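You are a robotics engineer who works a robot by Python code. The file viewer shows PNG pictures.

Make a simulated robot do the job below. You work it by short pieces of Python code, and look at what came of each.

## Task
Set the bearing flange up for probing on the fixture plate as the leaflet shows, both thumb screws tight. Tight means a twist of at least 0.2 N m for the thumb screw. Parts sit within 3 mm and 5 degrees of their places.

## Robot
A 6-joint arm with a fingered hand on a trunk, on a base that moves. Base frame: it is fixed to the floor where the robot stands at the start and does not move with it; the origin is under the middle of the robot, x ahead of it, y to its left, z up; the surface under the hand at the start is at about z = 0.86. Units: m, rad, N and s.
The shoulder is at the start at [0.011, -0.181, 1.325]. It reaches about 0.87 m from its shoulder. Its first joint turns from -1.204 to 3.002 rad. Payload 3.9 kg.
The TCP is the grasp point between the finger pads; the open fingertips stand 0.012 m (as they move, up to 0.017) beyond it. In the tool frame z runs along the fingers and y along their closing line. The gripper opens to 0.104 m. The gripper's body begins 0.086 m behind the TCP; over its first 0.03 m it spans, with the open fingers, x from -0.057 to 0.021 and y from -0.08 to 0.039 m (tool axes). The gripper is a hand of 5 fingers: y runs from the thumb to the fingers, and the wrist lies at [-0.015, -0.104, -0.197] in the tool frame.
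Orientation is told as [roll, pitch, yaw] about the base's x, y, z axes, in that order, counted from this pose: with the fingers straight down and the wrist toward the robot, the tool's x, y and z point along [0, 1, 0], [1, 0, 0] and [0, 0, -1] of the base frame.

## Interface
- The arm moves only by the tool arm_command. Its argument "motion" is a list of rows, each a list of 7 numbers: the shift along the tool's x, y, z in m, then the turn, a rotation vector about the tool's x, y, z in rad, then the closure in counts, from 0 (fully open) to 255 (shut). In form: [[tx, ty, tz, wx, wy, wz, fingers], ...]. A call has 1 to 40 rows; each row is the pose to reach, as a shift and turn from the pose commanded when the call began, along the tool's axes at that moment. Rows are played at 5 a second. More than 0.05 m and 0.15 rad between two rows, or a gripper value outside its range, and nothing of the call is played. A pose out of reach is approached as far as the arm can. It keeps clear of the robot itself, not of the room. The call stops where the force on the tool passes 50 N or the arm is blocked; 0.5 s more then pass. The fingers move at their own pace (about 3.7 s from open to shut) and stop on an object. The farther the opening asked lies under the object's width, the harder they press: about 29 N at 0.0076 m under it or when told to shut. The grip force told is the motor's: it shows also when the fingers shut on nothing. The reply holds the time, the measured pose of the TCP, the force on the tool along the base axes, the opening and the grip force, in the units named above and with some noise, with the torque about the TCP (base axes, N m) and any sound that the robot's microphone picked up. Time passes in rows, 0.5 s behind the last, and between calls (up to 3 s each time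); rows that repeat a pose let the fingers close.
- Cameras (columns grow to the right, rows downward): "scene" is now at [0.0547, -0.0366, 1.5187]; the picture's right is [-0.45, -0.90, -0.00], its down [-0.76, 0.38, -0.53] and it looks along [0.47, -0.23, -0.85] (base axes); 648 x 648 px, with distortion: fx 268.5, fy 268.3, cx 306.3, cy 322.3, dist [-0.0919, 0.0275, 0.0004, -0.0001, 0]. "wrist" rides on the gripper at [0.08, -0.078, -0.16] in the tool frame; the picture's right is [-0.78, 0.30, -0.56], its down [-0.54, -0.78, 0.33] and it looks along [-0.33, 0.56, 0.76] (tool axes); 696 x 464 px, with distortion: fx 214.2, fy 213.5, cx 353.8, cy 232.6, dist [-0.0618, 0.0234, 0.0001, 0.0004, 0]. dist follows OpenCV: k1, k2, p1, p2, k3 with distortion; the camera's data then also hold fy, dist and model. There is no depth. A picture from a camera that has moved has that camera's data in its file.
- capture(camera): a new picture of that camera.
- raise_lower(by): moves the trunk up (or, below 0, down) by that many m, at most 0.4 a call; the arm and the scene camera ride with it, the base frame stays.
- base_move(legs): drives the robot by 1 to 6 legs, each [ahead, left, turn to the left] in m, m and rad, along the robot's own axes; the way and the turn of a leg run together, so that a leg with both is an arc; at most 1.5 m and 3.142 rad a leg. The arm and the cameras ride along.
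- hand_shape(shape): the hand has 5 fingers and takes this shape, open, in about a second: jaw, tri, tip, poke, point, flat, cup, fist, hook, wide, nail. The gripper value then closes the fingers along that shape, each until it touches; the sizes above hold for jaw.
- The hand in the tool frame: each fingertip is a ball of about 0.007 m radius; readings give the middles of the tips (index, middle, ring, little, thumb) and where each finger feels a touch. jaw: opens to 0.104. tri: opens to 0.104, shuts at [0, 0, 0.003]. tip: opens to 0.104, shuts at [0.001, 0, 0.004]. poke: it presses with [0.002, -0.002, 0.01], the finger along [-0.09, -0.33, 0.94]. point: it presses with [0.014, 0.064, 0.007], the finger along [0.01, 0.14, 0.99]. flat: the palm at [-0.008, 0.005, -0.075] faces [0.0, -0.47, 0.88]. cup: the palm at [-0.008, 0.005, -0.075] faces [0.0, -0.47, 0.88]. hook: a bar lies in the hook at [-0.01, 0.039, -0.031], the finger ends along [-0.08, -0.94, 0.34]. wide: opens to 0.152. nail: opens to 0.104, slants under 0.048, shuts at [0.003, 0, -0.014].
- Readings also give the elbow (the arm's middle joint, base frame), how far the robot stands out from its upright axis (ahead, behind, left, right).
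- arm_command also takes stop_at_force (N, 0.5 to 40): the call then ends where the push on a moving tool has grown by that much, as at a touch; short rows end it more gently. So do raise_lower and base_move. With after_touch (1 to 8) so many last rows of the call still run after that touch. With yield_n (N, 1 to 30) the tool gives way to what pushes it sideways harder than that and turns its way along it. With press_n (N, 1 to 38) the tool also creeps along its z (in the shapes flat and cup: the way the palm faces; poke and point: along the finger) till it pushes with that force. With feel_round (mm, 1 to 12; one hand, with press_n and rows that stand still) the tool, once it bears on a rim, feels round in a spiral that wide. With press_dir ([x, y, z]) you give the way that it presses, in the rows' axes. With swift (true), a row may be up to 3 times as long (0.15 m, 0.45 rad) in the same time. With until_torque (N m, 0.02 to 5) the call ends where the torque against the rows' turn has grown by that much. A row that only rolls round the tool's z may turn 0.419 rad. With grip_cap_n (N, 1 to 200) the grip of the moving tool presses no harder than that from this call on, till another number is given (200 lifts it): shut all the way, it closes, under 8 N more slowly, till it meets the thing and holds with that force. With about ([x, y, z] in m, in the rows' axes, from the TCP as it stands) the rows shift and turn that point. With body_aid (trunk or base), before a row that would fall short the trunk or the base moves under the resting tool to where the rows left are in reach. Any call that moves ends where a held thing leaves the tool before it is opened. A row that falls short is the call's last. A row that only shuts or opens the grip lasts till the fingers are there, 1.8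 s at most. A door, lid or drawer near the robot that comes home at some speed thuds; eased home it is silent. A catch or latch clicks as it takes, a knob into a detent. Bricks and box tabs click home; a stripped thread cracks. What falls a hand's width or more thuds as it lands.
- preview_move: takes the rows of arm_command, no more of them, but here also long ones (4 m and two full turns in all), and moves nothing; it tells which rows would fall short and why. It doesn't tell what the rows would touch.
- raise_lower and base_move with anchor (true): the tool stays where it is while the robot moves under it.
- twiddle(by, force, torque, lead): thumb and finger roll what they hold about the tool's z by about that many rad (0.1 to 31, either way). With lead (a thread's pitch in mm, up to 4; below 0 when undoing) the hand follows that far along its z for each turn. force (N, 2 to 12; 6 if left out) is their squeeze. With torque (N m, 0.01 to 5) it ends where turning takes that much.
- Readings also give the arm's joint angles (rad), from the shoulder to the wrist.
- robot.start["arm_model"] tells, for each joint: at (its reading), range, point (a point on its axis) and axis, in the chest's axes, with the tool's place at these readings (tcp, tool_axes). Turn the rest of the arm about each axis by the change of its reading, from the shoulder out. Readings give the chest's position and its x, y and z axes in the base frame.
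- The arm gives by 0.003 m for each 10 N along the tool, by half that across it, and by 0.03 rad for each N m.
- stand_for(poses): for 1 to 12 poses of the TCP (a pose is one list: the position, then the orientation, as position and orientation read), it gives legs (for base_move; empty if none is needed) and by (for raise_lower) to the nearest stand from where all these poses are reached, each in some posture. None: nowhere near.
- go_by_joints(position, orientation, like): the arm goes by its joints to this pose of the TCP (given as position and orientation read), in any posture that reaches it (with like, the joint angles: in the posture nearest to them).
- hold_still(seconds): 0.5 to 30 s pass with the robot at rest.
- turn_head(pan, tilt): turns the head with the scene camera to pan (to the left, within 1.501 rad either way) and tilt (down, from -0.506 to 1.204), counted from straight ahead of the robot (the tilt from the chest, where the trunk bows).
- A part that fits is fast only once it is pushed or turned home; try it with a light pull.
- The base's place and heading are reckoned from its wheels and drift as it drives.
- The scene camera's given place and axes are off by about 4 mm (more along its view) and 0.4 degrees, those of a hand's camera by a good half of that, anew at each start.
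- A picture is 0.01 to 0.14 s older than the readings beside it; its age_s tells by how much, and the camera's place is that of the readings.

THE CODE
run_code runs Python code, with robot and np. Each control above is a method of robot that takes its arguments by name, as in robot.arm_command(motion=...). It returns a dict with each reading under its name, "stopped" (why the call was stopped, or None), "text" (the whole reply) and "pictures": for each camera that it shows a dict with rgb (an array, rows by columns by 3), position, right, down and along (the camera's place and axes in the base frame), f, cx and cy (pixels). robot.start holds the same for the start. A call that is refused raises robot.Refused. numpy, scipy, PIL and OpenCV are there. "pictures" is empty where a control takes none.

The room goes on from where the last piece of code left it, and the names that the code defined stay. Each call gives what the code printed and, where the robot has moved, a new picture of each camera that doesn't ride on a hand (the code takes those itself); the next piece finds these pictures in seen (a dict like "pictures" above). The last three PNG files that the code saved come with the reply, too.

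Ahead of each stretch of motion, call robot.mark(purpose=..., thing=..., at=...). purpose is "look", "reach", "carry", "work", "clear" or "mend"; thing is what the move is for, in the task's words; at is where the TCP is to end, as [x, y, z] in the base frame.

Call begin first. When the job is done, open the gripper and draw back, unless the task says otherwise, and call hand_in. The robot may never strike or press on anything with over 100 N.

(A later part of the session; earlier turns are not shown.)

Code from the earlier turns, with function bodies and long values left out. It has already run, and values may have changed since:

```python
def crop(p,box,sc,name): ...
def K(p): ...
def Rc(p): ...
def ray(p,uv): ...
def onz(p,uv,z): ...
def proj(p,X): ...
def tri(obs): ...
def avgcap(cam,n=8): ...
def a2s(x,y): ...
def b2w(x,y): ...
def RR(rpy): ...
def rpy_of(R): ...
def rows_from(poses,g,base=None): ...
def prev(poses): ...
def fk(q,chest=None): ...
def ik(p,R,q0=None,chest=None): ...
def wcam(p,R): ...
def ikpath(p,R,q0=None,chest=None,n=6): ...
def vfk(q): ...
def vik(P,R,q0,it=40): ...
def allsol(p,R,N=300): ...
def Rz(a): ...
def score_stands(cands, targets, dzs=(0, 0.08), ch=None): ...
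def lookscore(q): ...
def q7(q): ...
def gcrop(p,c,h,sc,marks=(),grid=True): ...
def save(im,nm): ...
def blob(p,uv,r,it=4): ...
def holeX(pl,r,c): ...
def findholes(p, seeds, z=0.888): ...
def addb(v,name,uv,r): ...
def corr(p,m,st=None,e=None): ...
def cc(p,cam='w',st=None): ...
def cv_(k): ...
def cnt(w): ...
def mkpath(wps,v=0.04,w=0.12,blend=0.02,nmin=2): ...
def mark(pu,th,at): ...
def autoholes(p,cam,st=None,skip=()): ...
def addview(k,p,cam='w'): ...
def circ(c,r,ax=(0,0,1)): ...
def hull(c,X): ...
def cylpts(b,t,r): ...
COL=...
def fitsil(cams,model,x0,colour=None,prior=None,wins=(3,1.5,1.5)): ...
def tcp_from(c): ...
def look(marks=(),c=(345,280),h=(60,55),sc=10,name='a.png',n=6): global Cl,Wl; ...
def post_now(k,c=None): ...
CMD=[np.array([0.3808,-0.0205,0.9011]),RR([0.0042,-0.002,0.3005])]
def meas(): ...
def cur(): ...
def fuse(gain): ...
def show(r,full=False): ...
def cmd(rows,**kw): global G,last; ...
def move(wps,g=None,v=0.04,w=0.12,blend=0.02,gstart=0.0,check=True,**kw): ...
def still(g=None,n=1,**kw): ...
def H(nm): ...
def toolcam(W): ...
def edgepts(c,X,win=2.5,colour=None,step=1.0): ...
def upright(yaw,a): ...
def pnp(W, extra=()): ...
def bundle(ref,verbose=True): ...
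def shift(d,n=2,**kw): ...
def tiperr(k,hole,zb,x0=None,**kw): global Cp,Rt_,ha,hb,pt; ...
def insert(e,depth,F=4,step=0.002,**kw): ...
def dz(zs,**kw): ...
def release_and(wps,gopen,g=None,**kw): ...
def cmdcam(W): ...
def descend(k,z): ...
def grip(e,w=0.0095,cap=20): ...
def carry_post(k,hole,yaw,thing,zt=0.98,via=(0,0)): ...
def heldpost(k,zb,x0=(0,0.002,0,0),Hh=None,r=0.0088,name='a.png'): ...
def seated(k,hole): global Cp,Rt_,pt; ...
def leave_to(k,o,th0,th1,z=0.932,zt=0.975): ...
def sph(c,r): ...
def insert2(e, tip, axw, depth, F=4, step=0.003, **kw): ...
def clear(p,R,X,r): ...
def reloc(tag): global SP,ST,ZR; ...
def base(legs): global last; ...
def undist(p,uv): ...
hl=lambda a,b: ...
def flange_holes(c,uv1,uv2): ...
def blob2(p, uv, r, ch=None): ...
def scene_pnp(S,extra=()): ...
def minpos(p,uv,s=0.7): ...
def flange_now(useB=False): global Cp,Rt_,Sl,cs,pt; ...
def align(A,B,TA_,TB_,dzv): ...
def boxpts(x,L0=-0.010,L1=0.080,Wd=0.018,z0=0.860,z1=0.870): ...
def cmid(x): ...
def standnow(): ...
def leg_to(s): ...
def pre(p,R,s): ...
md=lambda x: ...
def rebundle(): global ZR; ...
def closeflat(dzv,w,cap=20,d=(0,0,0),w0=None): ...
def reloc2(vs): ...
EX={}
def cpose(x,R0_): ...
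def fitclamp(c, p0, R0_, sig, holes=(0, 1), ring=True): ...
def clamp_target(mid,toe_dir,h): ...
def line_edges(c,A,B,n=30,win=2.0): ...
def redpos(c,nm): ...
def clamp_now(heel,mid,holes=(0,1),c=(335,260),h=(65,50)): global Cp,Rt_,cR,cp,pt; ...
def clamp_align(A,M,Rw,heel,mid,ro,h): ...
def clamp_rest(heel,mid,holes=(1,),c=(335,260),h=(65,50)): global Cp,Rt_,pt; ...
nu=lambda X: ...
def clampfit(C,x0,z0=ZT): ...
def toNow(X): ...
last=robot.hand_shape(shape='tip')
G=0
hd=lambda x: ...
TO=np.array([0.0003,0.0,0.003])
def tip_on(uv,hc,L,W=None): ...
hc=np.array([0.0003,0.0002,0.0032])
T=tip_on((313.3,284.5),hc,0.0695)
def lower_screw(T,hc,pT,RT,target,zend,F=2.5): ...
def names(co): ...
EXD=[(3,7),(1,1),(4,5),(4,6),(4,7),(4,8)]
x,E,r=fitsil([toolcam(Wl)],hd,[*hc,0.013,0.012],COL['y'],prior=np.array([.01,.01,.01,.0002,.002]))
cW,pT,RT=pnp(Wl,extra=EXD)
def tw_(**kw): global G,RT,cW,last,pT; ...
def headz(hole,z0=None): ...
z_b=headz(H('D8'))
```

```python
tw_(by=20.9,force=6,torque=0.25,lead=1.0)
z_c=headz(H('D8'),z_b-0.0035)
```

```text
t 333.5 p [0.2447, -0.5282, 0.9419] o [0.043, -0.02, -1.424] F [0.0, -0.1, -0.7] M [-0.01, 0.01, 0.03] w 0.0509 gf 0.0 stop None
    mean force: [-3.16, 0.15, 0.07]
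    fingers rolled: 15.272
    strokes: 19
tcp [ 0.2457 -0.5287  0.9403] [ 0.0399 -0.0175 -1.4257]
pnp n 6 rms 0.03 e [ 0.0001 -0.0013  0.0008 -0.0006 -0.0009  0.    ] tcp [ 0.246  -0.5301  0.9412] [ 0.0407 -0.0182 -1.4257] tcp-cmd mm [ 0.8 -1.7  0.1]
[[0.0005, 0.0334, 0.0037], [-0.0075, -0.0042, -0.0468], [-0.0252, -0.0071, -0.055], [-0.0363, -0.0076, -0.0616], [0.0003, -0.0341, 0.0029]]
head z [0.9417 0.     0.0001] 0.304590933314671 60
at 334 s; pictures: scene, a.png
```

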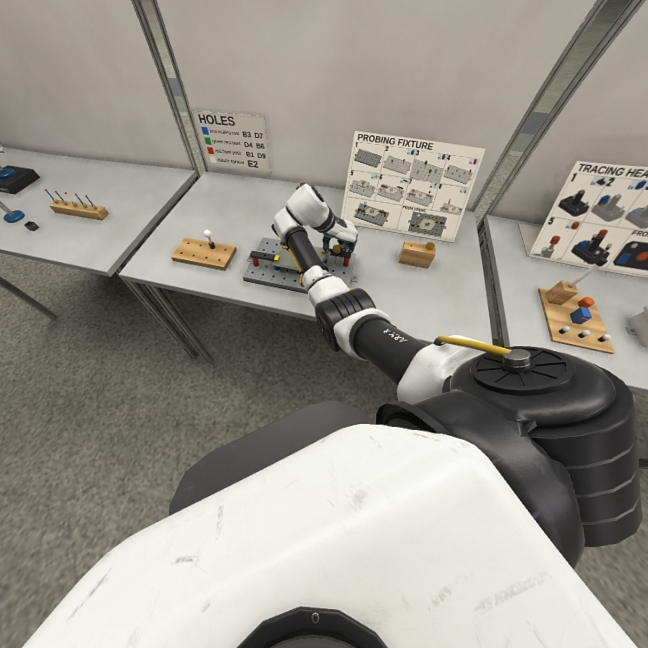

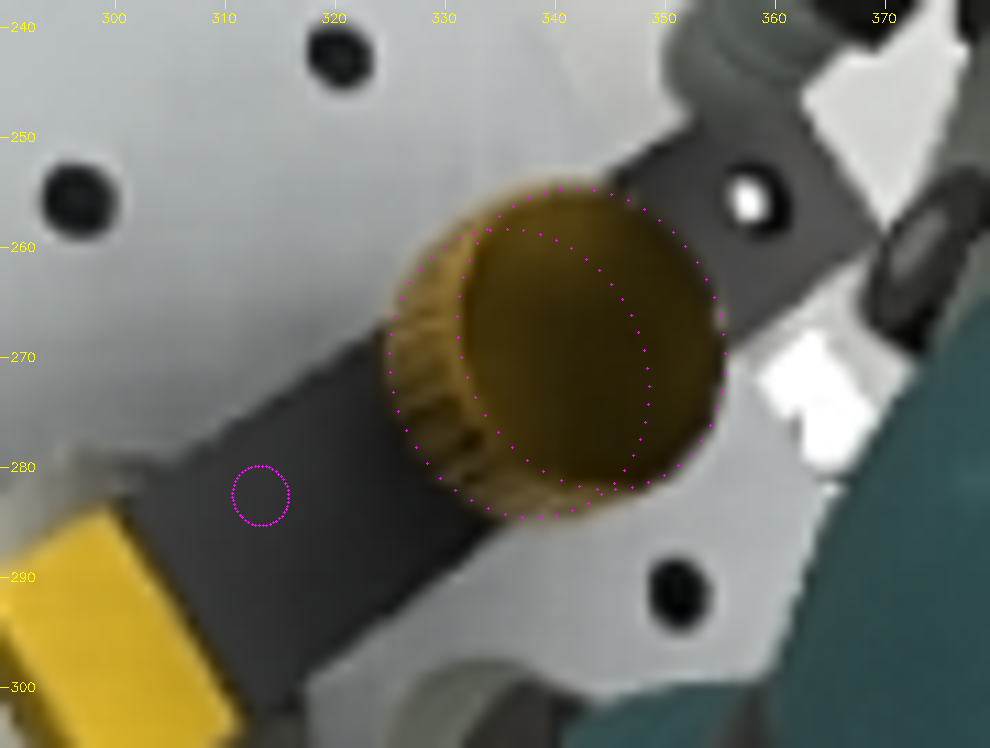

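```python
print(last['text']);print({k:v for k,v in last.items() if k not in('text','pictures')})
S,_=avgcap('scene',8);Cs=cc(S,'s');uv=proj(Cs,H('D8')+[0,0,0.05])
save(gcrop(S,uv,(30,30),15,[]),'b.png');save(gcrop(Wl,(335,270),(130,100),4,[]),'a.png')
```

```text
time: 333.5
position: [0.2447, -0.5282, 0.9419]
orientation: [0.043, -0.02, -1.424]
wrist_force: [0.0, -0.1, -0.7]
mean force: [-3.16, 0.15, 0.07]
moment: [-0.01, 0.01, 0.03]
grip_width: 0.0509
grip_force: 0.0
shape: tip
fingertips: [[0.0005, 0.0334, 0.0037], [-0.0075, -0.0042, -0.0468], [-0.0252, -0.0071, -0.055], [-0.0363, -0.0076, -0.0616], [0.0003, -0.0341, 0.0029]]
joint angles: [0.752, 0.087, 0.0, 0.908, -0.607, -1.679, 1.634]
elbow: [-0.0999, -0.4573, 1.103]
trunk travel left (down, up): [-0.426, 0.031]
robot x, y, heading: [-0.4118, -0.3371, 0.317]
stands out: [0.601, 0.298, 0.291, 0.443]
chest position: [-0.4337, -0.3449, 1.3237]
chest axes: [[0.9495, 0.3138, -0.0047], [-0.3137, 0.9495, 0.0024], [0.0052, -0.0008, 1.0]]
head pan, tilt: [-0.461, 1.011]
fingers rolled: 15.272
strokes: 19
{'stopped': None, 'time': 333.5, 'position': [0.2447, -0.5282, 0.9419], 'orientation': [0.043, -0.02, -1.424], 'wrist_force': [0.0, -0.1, -0.7], 'mean force': [-3.16, 0.15, 0.07], 'moment': [-0.01, 0.01, 0.03], 'grip_width': 0.0509, 'grip_force': 0.0, 'shape': 'tip', 'fingertips': [[0.0005, 0.0334, 0.0037], [-0.0075, -0.0042, -0.0468], [-0.0252, -0.0071, -0.055], [-0.0363, -0.0076, -0.0616], [0.0003, -0.0341, 0.0029]], 'joint angles': [0.752, 0.087, 0.0, 0.908, -0.607, -1.679, 1.634], 'elbow': [-0.0999, -0.4573, 1.103], 'trunk travel left (down, up)': [-0.426, 0.031], 'robot x, y, heading': [-0.4118, -0.3371, 0.317], 'stands out': [0.601, 0.298, 0.291, 0.443], 'chest position': [-0.4337, -0.3449, 1.3237], 'chest axes': [[0.9495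, 0.3138, -0.0047], [-0.3137, 0.9495, 0.0024], [0.0052, -0.0008, 1.0]], 'head pan, tilt': [-0.461, 1.011], 'fingers rolled': 15.272, 'strokes': 19}
at 334 s; pictures: b.png, a.png
```

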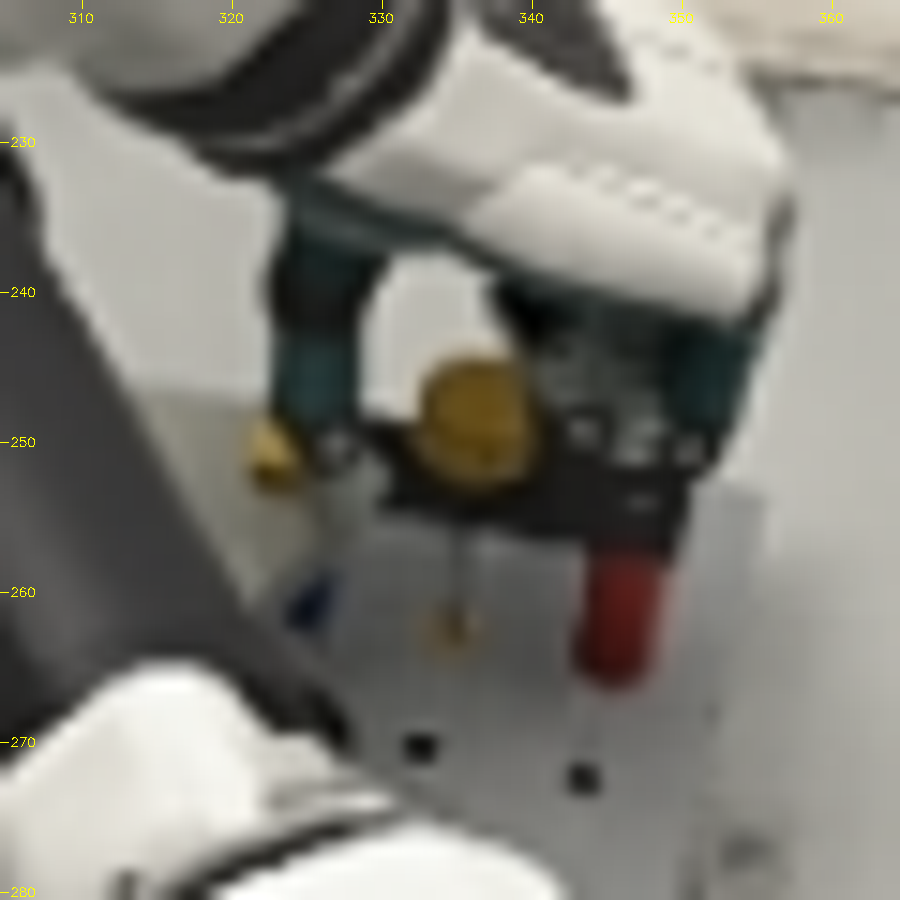

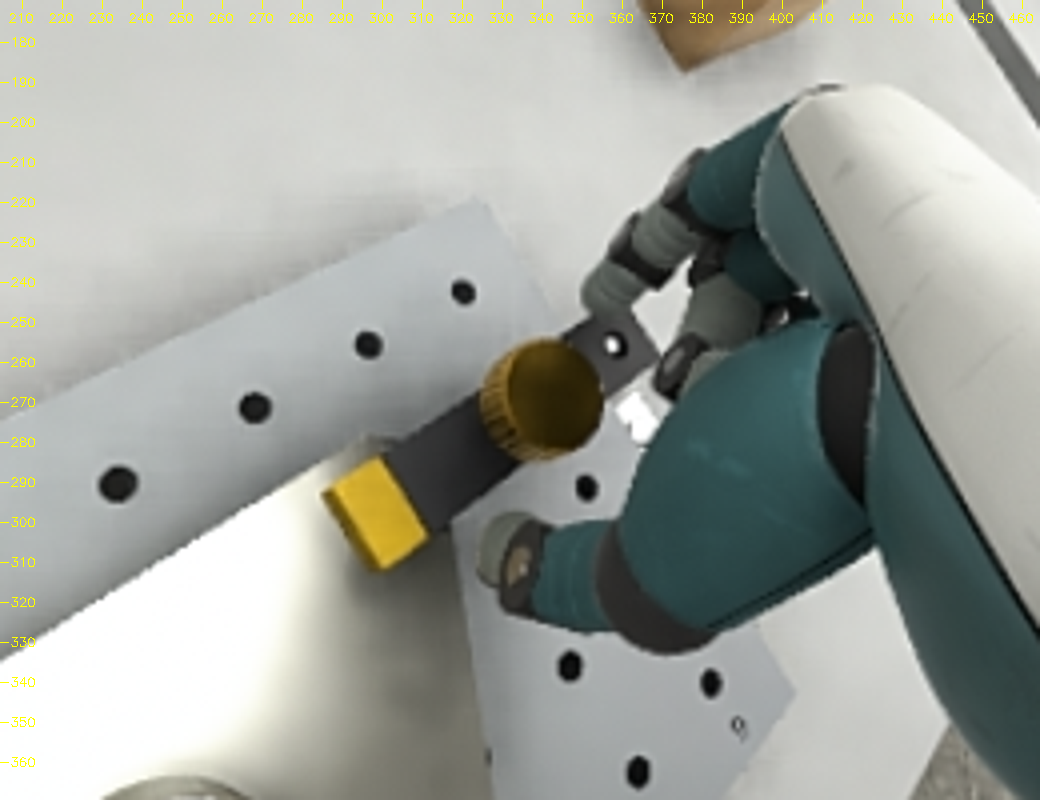

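```python
Rn=RR([0,-0.02,-0.05]);pn=np.r_[H('D8')[:2]+[0.0005,0.0005],0.9415]-Rn@TO
mark('work','thumb screw',pn)
move([(pn,Rn)],g=cnt(0.036),gstart=0.3,w=0.13)
look(c=(330,278),h=(45,38),sc=11);cW,pT,RT=pnp(Wl,extra=EXD);print(pT+RT@TO,H('D8'))
headz(H('D8'),0.9415)
```

```text
t 336.6 p [0.2546, -0.5257, 0.9444] o [0.001, -0.019, -0.052] F [0.4, -0.1, 0.0] M [0.01, 0.01, -0.01] w 0.0335 gf 0.2 stop None
    meas-cmd mm [ 1.2  0.2 -0.8] mrad [ 0.2  1.6 -3.5]
tcp [ 0.2537 -0.5247  0.9431] [-0.0007 -0.0178 -0.0551]
pnp n 13 rms 0.05 e [-0.0009 -0.0019  0.0007  0.0004 -0.0009  0.0004] tcp [ 0.2529 -0.5265  0.9438] [-0.0003 -0.0187 -0.0547] tcp-cmd mm [-0.3 -1.1 -0.5]
[ 0.253  -0.5262  0.9408] [ 0.2525 -0.5257  0.8795]
head z [ 0.9414 -0.0001  0.    ] 0.22240574537223826 77
at 337 s; pictures: scene, a.png
```

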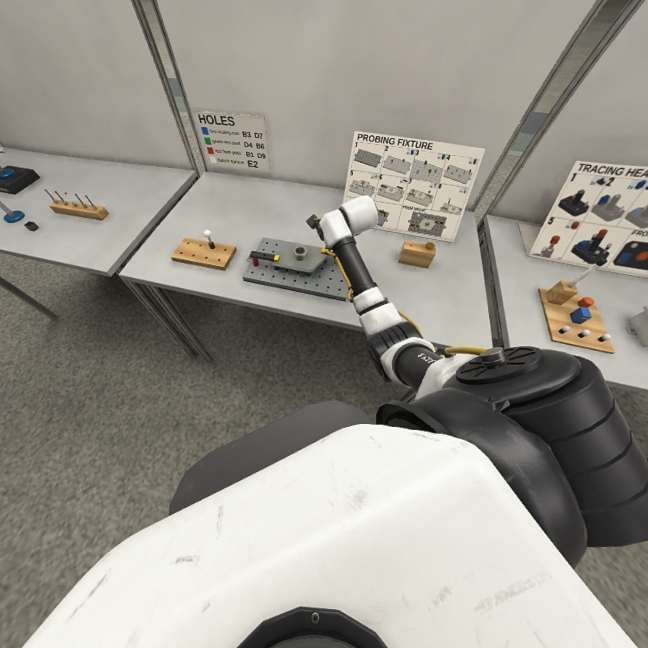

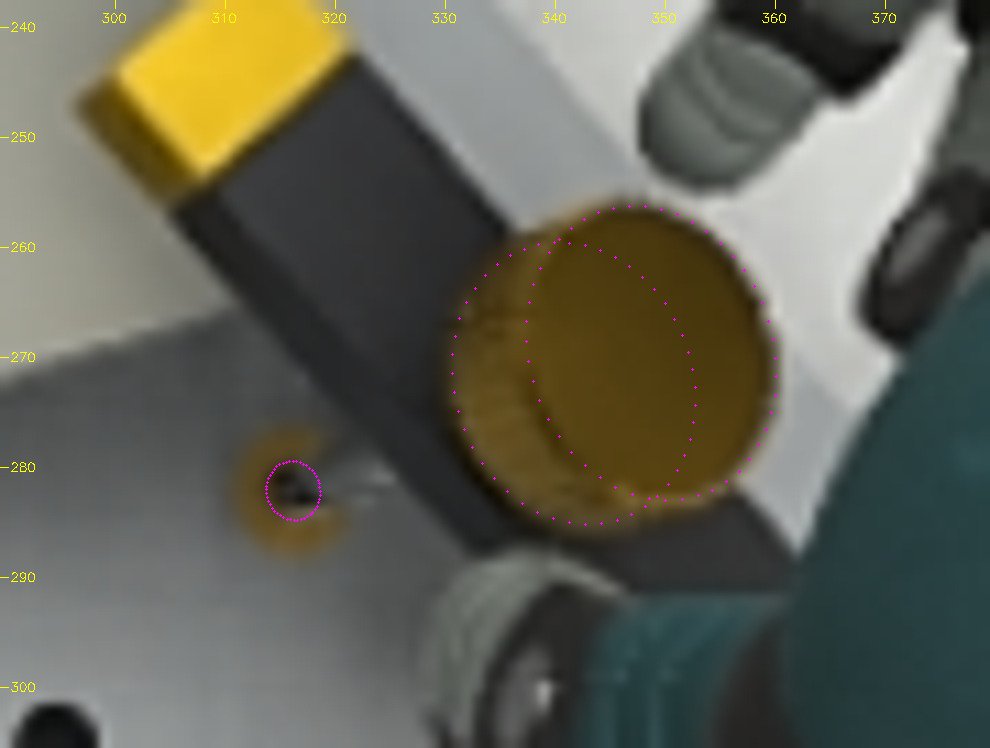

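```python
def wturn(ang,tq=0.3,step=0.04,close=True,cap=25,d=(0,0,0)):
    p_,R_=cur();p_=p_+d;c=p_+R_@TO;n=int(np.ceil(ang/step))
    ps=[(c+Rz(-a)@(p_-c),Rz(-a)@R_) for a in np.linspace(0,ang,n+1)[1:]]
    if close: cmd(rows_from([(p_,R_)]*2,255),grip_cap_n=cap)
    r=cmd(rows_from(ps,255),until_torque=tq,grip_cap_n=cap);return r
wturn(1.0,d=np.array([-0.0004,0.0005,0.0004]))
look(c=(330,278),h=(45,38),sc=11);cW,pT,RT=pnp(Wl,extra=EXD);headz(H('D8'),0.9415)
```

```text
t 338.4 p [0.2534, -0.5253, 0.9448] o [-0.001, -0.018, -0.055] F [-0.1, -1.7, 0.2] M [0.02, -0.02, 0.01] w 0.0181 gf 25.0 stop None
    touch: [[0.0009, 0.013, 0.0036], -, -, -, [0.0002, -0.0129, 0.0035]]
    meas-cmd mm [ 0.4 -0.1 -0.9] mrad [-1.   2.  -5.5]
t 343.7 p [0.2531, -0.5259, 0.9443] o [0.005, -0.018, -0.573] F [1.4, -1.5, 0.2] M [0.0, -0.03, 0.28] w 0.0172 gf 24.5 stop stopped in row 15: the torque grew by the amount asked; the commanded pose is now the measured one
    touch: [[0.0005, 0.0125, 0.0047], -, -, -, [-0.0004, -0.0133, 0.0037]]
    stopped in row 15: the torque grew by the amount asked; the commanded pose is now the measured one
    meas-cmd mm [-0.1 -1.  -0.7] mrad [  5.1  -1.  476.3]
tcp [ 0.2521 -0.5256  0.9436] [ 0.0035 -0.0153 -0.5764]
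pnp n 11 rms 0.14 e [-0.0003 -0.0007 -0.0007 -0.0027  0.001   0.0013] tcp [ 0.2518 -0.5266  0.9432] [ 0.0007 -0.016  -0.575 ] tcp-cmd mm [-0.8 -0.9 -0.8]
head z [0.9407 0.0005 0.    ] 0.17937942860875514 63
at 344 s; pictures: scene, a.png
```

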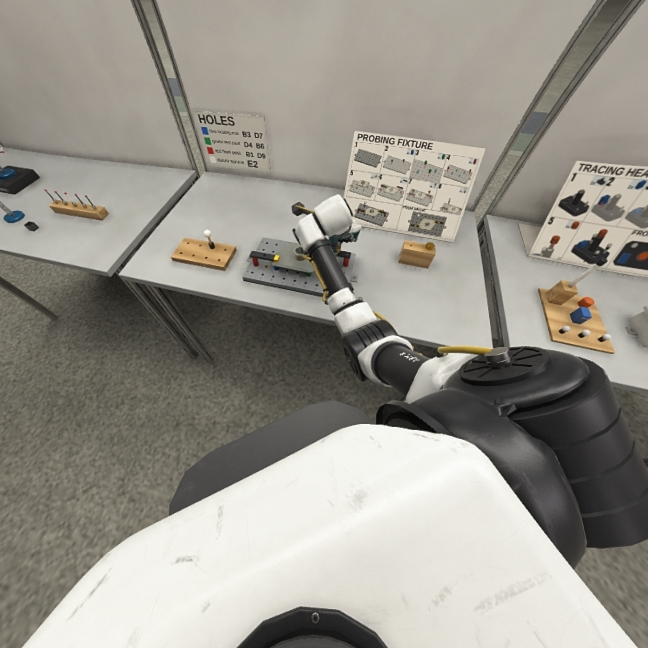

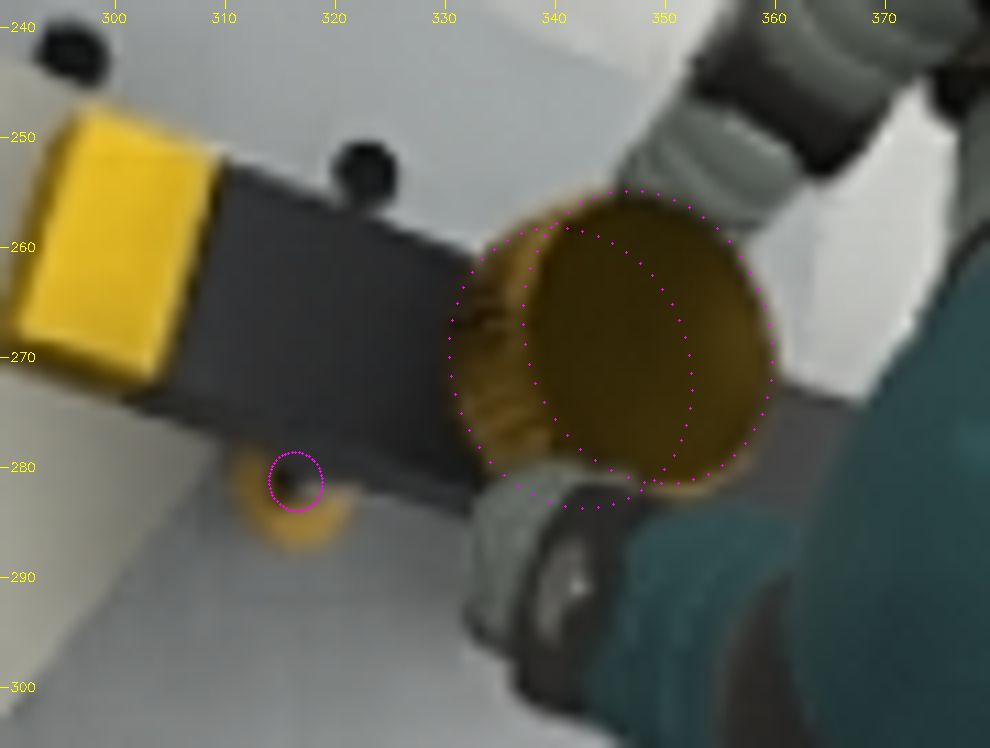

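```python
oS=[0,-0.04,-0.55];Rn=RR(oS)
ph=np.r_[EX['s2'][:2]+[0,0.0012],0.969]-Rn@TO
mark('reach','thumb screw',np.r_[ph[:2],0.94])
release_and([(CMD[0]+[0,0,0.04],CMD[1]),(ph+[0,0.03,0.012],Rn),(ph,Rn)],cnt(0.042))
look(c=(335,275),h=(60,50),sc=8)
x,E,r=fitsil([cmdcam(Wl)],hd,[*EX['s2'],0.0123,0.012],COL['y'],prior=np.array([.01,.01,.0003,.002,.003]));print(x,r,len(E[0]))
save(gcrop(Wl,(330,275),(60,45),8,[proj(cmdcam(Wl),hd(x))]),'a.png')
uv=proj(Cl,H('D8')+[0,0,0.055]);print(uv);save(gcrop(Wl,uv,(40,30),12,[]),'b.png')
```

```text
t 348.1 p [0.2284, -0.8229, 0.9722] o [-0.003, -0.039, -0.562] F [-0.2, -0.2, 0.8] M [0.0, 0.02, -0.04] w 0.0426 gf 0.1 stop None
    meas-cmd mm [-2.4  1.4  0.1] mrad [ -3.1   2.3 -13.9]
tcp [ 0.2291 -0.8234  0.972 ] [-0.0047 -0.0405 -0.5655]
[ 0.2338 -0.8241  0.9364  0.013   0.0099] 0.16251426470699926 82
[-22106.4541   1225.6979]
at 348 s; pictures: scene, a.png, b.png
```

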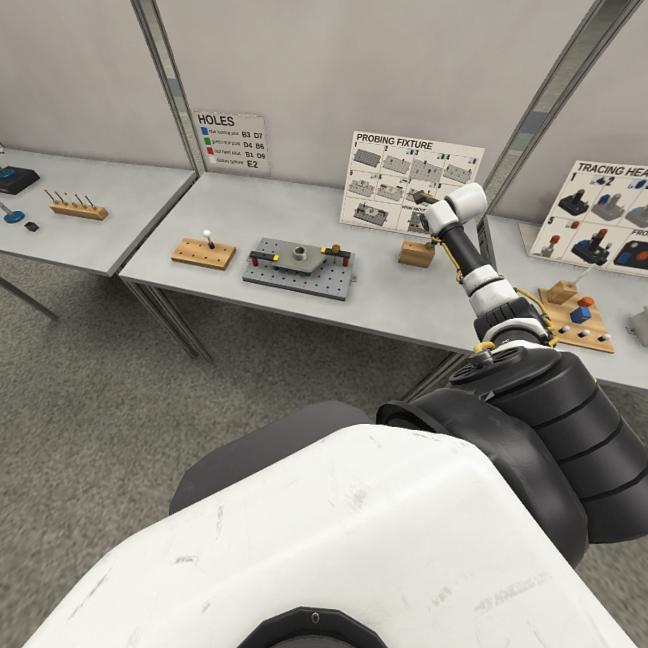

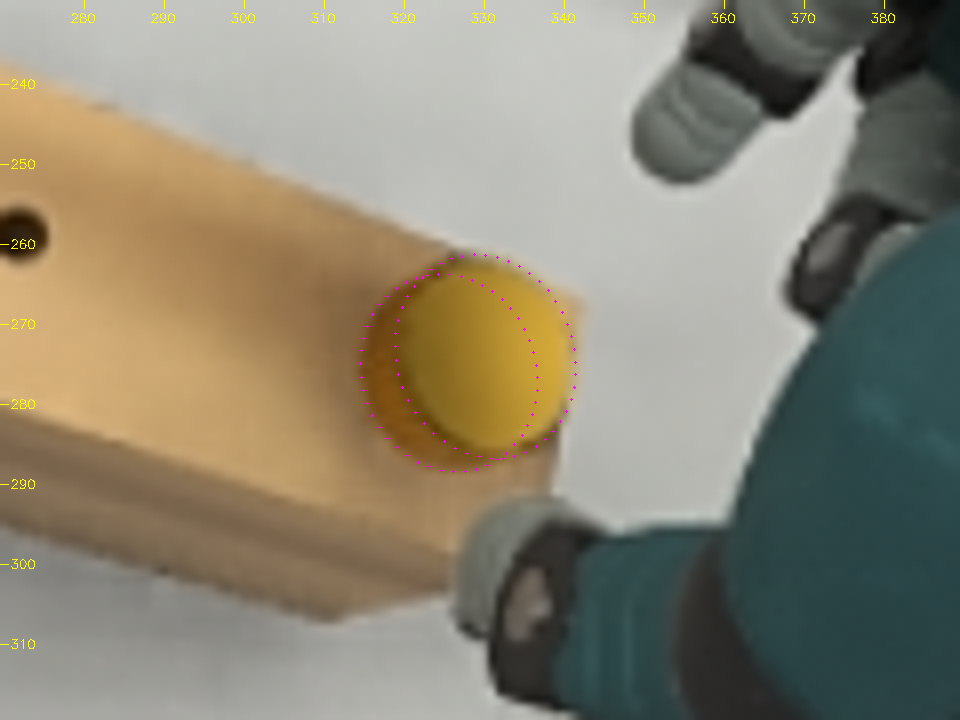

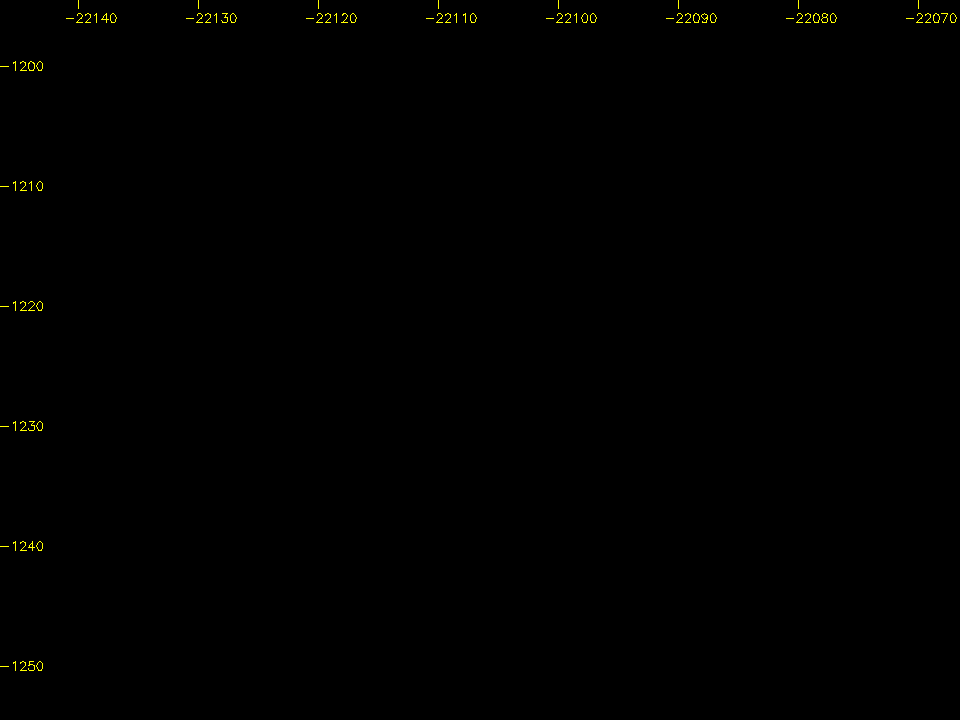

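```python
fuse(0.9)
x,E,r=fitsil([cmdcam(Wl)],hd,[*EX['s2'],0.013,0.011],COL['y'],prior=np.array([.01,.01,.0003,.002,.003]));print(x,r,len(E[0]))
print('hole1',onz(cmdcam(Wl),blob(Wl,np.array([272,259.]),4.6),0.925))
S,_=avgcap('scene',12);Cs=scene_pnp(S,extra=[(3,7),(1,1)]);uv=proj(Cs,H('D8')+[0,0,0.04])
save(gcrop(S,uv,(24,20),20,[proj(Cs,H('D8')+[[0,0,0],[0,0,0.0495],[0,0,0.0555],[0,0,0.0675]])]),'b.png')
save(Wl['rgb'],'c.png')
```

```text
meas-cmd mm [-1.8  1.1  0.1] mrad [ -2.4   1.7 -10.4]
[ 0.2322 -0.8233  0.9364  0.013   0.01  ] 0.17045083938593564 82
hole1 [ 0.2536 -0.7708  0.925 ]
scene n 15 0.09
at 348 s; pictures: b.png, c.png
```

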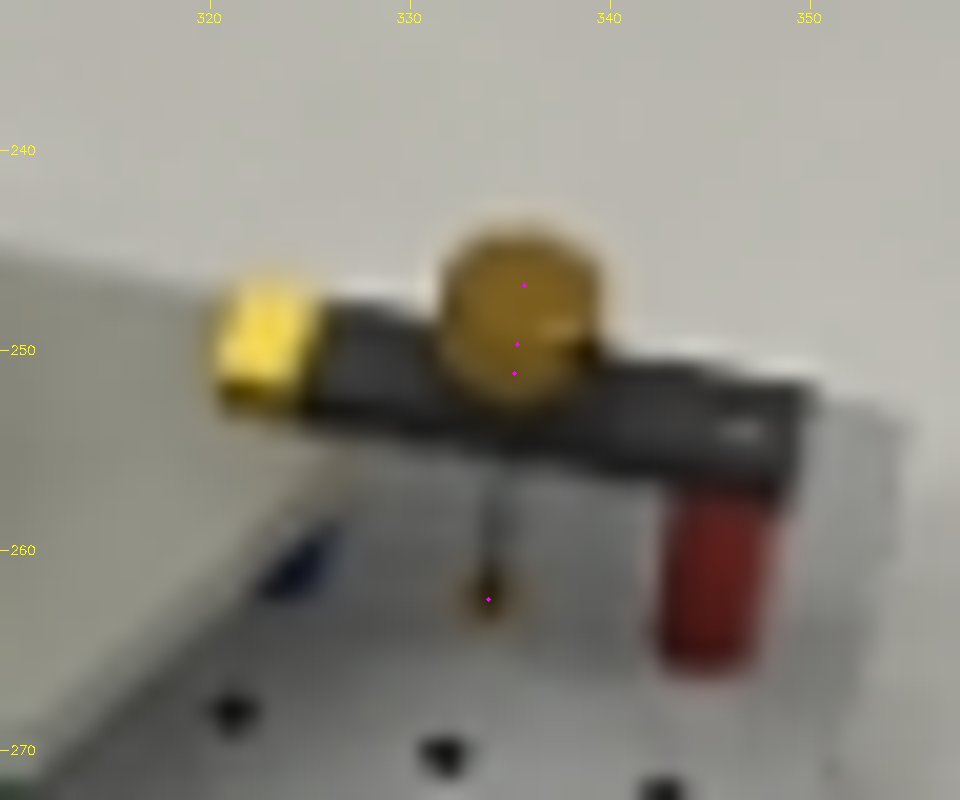

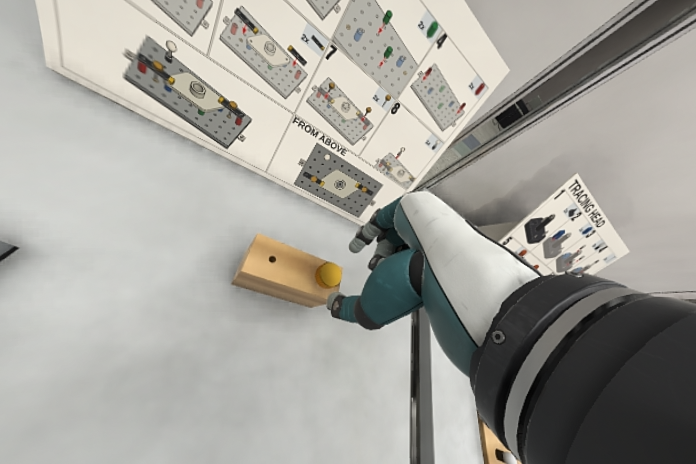

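```python
Rn=RR([0,-0.04,-0.563]);pg=np.r_[x[:2],0.9366]-Rn@TO;p_=CMD[0].copy()
mark('reach','thumb screw',pg)
ps=[(np.r_[pg[:2],z],Rn) for z in np.linspace(p_[2],pg[2],8)[1:]]
cmd(rows_from(ps,G),stop_at_force=3)
if not last['stopped']:
    cmd([[0,0,0,0,0,0,g_] for g_ in (cnt(0.033),255,255)],grip_cap_n=7)
    print(last['fingertips'])
    look(c=(335,275),h=(45,38),sc=11)
    if last['grip_width']>0.02 and np.linalg.norm(last['wrist_force'][:2])<3:
        mark('carry','thumb screw',np.r_[H('B2')[:2],0.948])
        dz([0.003,0.008,0.016,0.028,0.042,0.056,0.068,0.078])
        look(c=(330,278),h=(35,28),sc=14,name='b.png')
```

```text
t 350.5 p [0.231, -0.8242, 0.94] o [-0.003, -0.044, -0.562] F [0.7, 0.3, 0.3] M [0.03, -0.02, 0.01] w 0.0426 gf 0.1 stop None
    meas-cmd mm [-0.6 -1.2  0.6] mrad [-4.4 -0.6 -0.3]
t 352.6 p [0.2308, -0.8241, 0.9396] o [-0.004, -0.04, -0.561] F [0.4, -0.4, -0.1] M [0.0, -0.02, 0.03] w 0.0211 gf 7.2 stop None
    mean force: [-0.21, -0.18, 0.27]
    touch: [[0.0008, 0.0126, 0.0044], -, -, -, [0.0005, -0.0134, 0.0025]]
    meas-cmd mm [-0.7 -0.8  0. ] mrad [-2.6  1.9  0.3]
[[0.0007, 0.0158, 0.0039], [-0.0086, -0.0034, -0.055], [-0.025, -0.0064, -0.0628], [-0.036, -0.008, -0.0686], [0.0002, -0.0186, 0.0033]]
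tcp [ 0.2314 -0.8251  0.94  ] [-0.0042 -0.0411 -0.5643]
t 354.8 p [0.231, -0.8238, 1.0185] o [0.003, -0.036, -0.555] F [-0.6, 0.7, -0.1] M [0.0, -0.01, -0.03] w 0.0193 gf 6.9 stop None
    touch: [[0.0004, 0.0113, 0.004], -, -, -, [0.0008, -0.0123, 0.0039]]
    meas-cmd mm [-0.9  0.   0.3] mrad [5.7 2.  7.3]
tcp [ 0.2304 -0.8242  1.0176] [ 0.0013 -0.036  -0.5565]
at 355 s; pictures: scene, a.png, b.png
```

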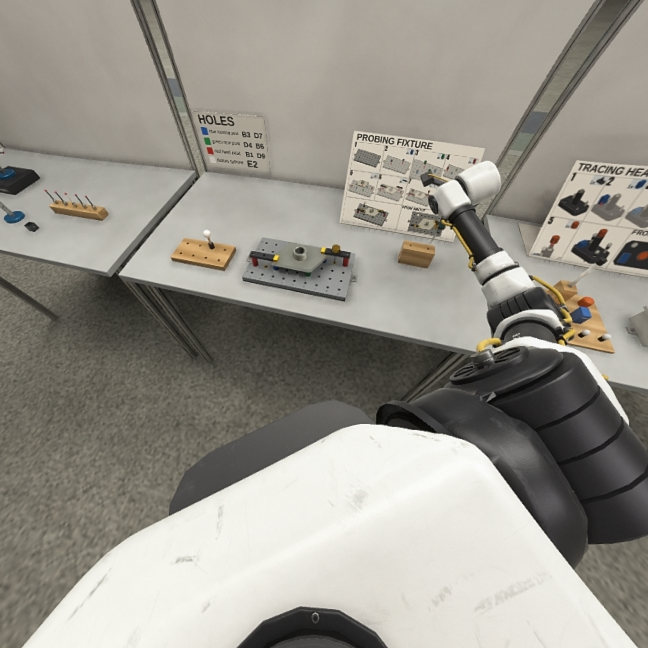

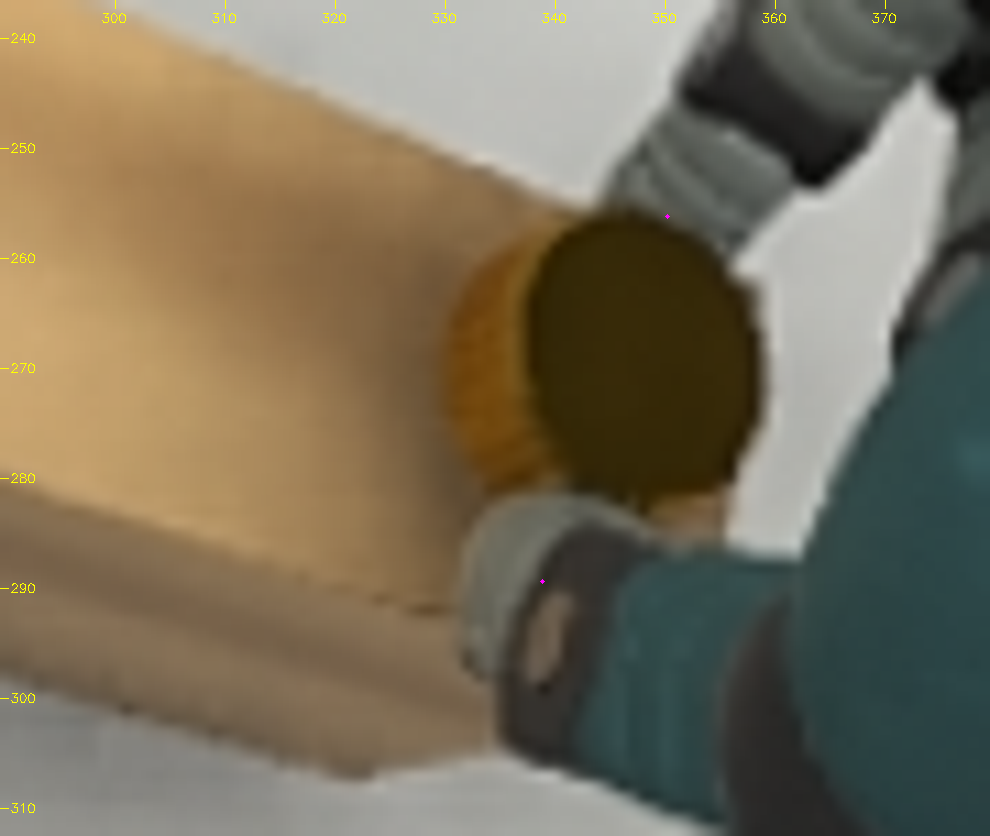

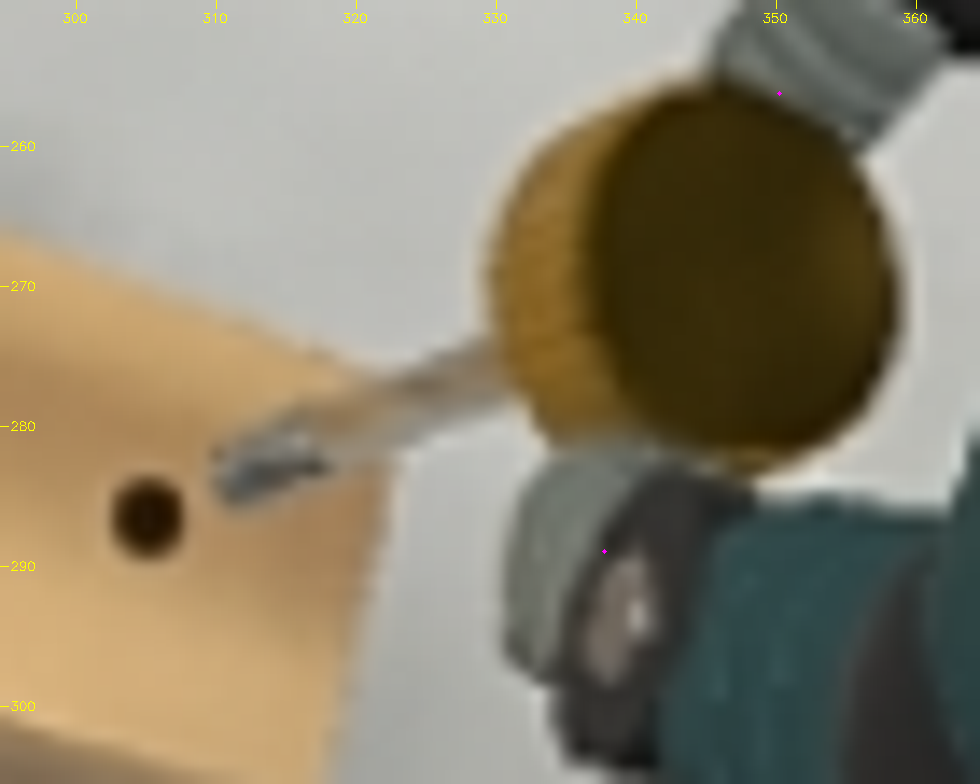

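```python
print(last['fingertips'])
Wl,_=avgcap('wrist',12);Cl=cc(Wl);tc=toolcam(Wl)
x,E,r=fitsil([tc],hd,[*hc,0.013,0.012],COL['y'],prior=np.array([.01,.01,.01,.0002,.002]));print(x,r,len(E[0]))
for z in [0.002,0.004,0.006,0.008,0.01]:
    x,E,r=fitsil([tc],hd,[0.001,0.001,z,0.0125,0.011],COL['y'],prior=np.array([.01,.01,.00002,.002,.002]));print(x,r,len(E[0]))
S,_=avgcap('scene',12);Cs=cc(S,'s');uv=proj(Cs,CMD[0])
save(gcrop(S,(int(uv[0]),int(uv[1])+8),(24,24),20,[proj(Cs,np.array([CMD[0]+[0,0,-0.003],CMD[0]+[0,0,-0.0726],np.r_[CMD[0][:2],0.925]]))]),'b.png')
save(gcrop(Wl,(342,272),(30,28),16,[E[0]]),'a.png')
```

```text
[[0.0007, 0.0158, 0.0039], [-0.0074, -0.0025, -0.0587], [-0.0253, -0.0058, -0.0647], [-0.037, -0.0059, -0.0695], [0.0017, -0.019, 0.0027]]
[-0.0008  0.0026  0.0089  0.013   0.0106] 0.1421478042299304 77
[ 0.0024 -0.0007  0.002   0.0124  0.0103] 0.13871963868483173 77
[0.0015 0.0002 0.004  0.0126 0.0104] 0.13705575157984032 77
[0.0006 0.0012 0.006  0.0127 0.0105] 0.13513366632281465 77
[-0.0004  0.0022  0.008   0.0129  0.0106] 0.13843189251760504 77
[-0.0013  0.0031  0.01    0.0131  0.0107] 0.1423019074255194 76
at 355 s; pictures: b.png, a.png
```

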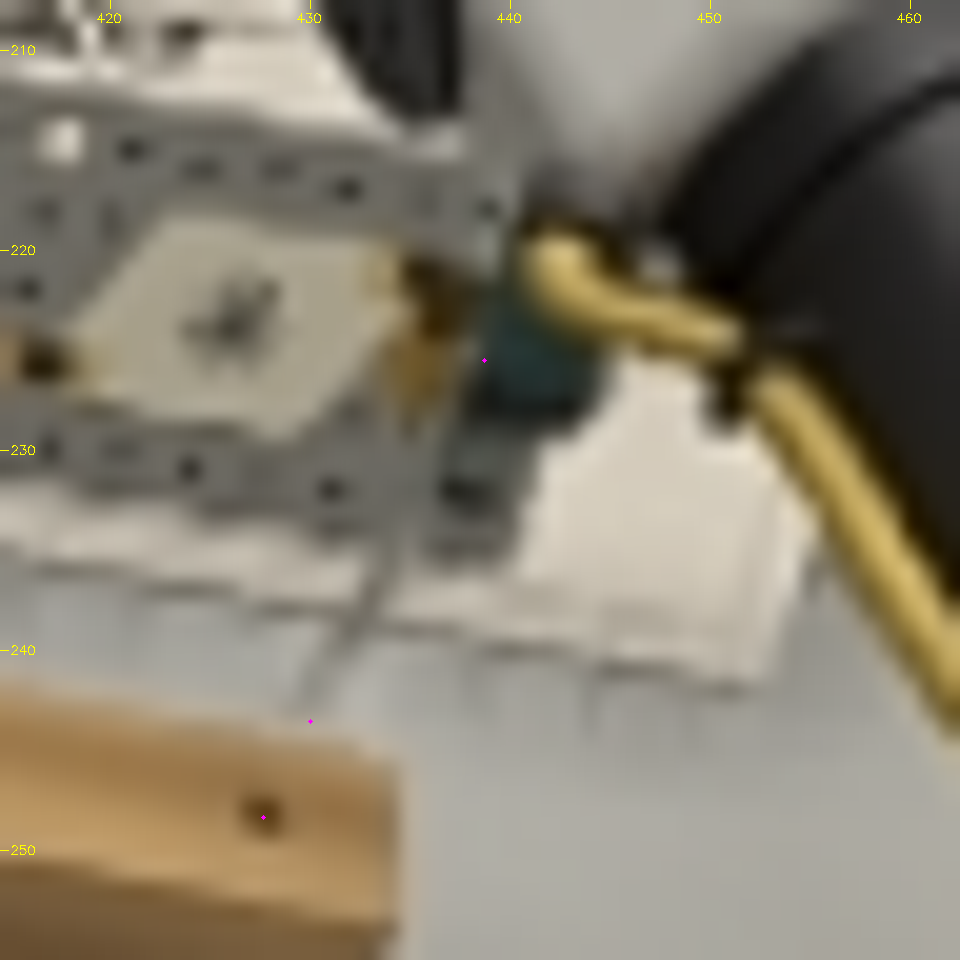

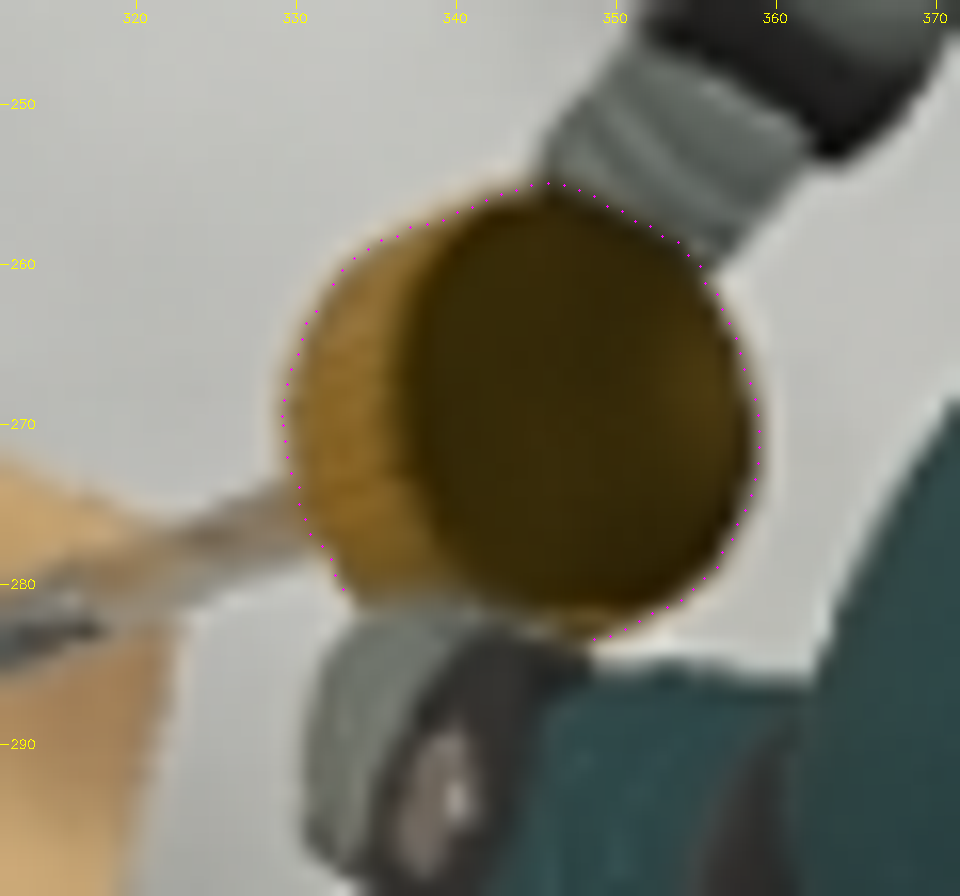

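```python
hc2=np.array([0.0015,0.0002,0.004]);T2=tip_on((311.0,284.0),hc2,0.0695);print(T2,CMD[1]@(T2-hc2))
for y in [0.7,0.5,0.3,0.1,-0.1,-0.3,-0.5,-0.8]:
    print(y,prev([(np.r_[0.25,-0.55,1.045],[0,-0.04,(y-0.55)/2]),(np.r_[H('B2')[:2],1.04],[0,-0.04,y]),(np.r_[H('B2')[:2],1.012],[0,-0.04,y]),(np.r_[H('B2')[:2],0.942],[0,-0.04,y])])[:200].split('fingertips')[0])
```

```text
[ 0.0026 -0.0035  0.0734] [-0.0002  0.0013 -0.0695]
0.7 every row is in reach

0.5 every row is in reach

0.3 every row is in reach

0.1 every row is in reach

-0.1 every row is in reach

-0.3 every row is in reach

-0.5 every row is in reach

-0.8 every row is in reach
at 355 s; pictures: scene
```

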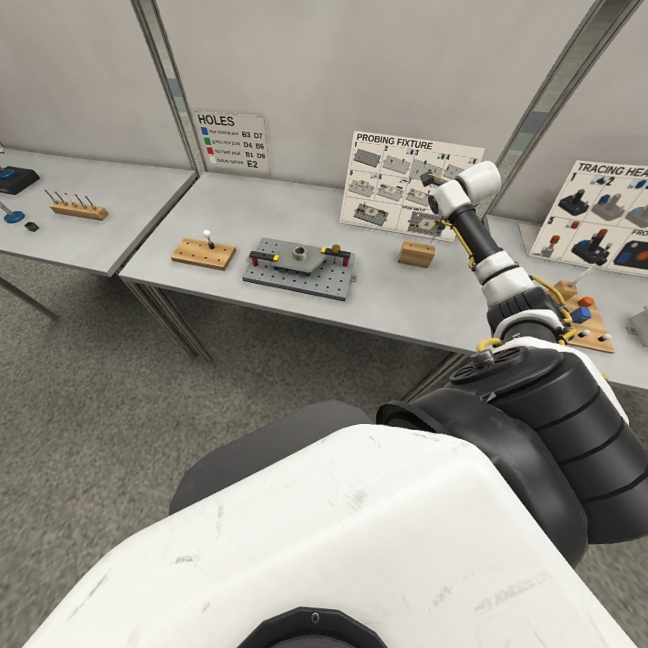

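```python
a=T2-hc2;a/=np.linalg.norm(a);Rn=upright(0.1,a);print(rpy_of(Rn),Rn@a)
pB=np.r_[H('B2')[:2]+[-0.0003,0.0008],0.938]-Rn@T2
mark('carry','thumb screw',np.r_[H('B2')[:2],0.949])
move([(np.array([0.238,-0.73,1.042]),upright(-0.45,a)),(np.r_[pB[0]-0.003,pB[1]-0.035,1.04],upright(0.07,a)),(pB,Rn)],v=0.038,blend=0.03)
look(c=(325,280),h=(45,38),sc=11)
EXB=[(3,7),(1,1)]
cW,pT,RT=pnp(Wl,extra=EXB)
save(gcrop(Wl,(318,282),(34,24),15,[proj(cW,circ(H('B2'),0.003)),proj(cW,circ(np.r_[H('B2')[:2],0.9292],0.00375)),np.array([[311,284.]])]),'a.png')
save(gcrop(Wl,(335,270),(150,110),3,[]),'b.png')
```

```text
[-0.0152 -0.0527  0.1004] [-0. -0. -1.]
t 358.9 p [0.2676, -0.3049, 1.0141] o [-0.015, -0.057, 0.105] F [0.0, 0.3, -0.3] M [0.01, 0.01, 0.0] w 0.0194 gf 7.0 stop None
    touch: [[0.0008, 0.0116, 0.0034], -, -, -, [0.0003, -0.0127, 0.0028]]
    meas-cmd mm [-1.8  0.9  2. ] mrad [ 0.2 -3.5  4.6]
tcp [ 0.2653 -0.3045  1.013 ] [-0.0159 -0.0554  0.1051]
pnp n 15 rms 0.05 e [ 0.0004 -0.0013  0.0004 -0.0005 -0.0019 -0.0003] tcp [ 0.266  -0.3059  1.0135] [-0.0166 -0.0572  0.1048] tcp-cmd mm [-1.8 -0.5  1.5]
at 359 s; pictures: scene, a.png, b.png
```

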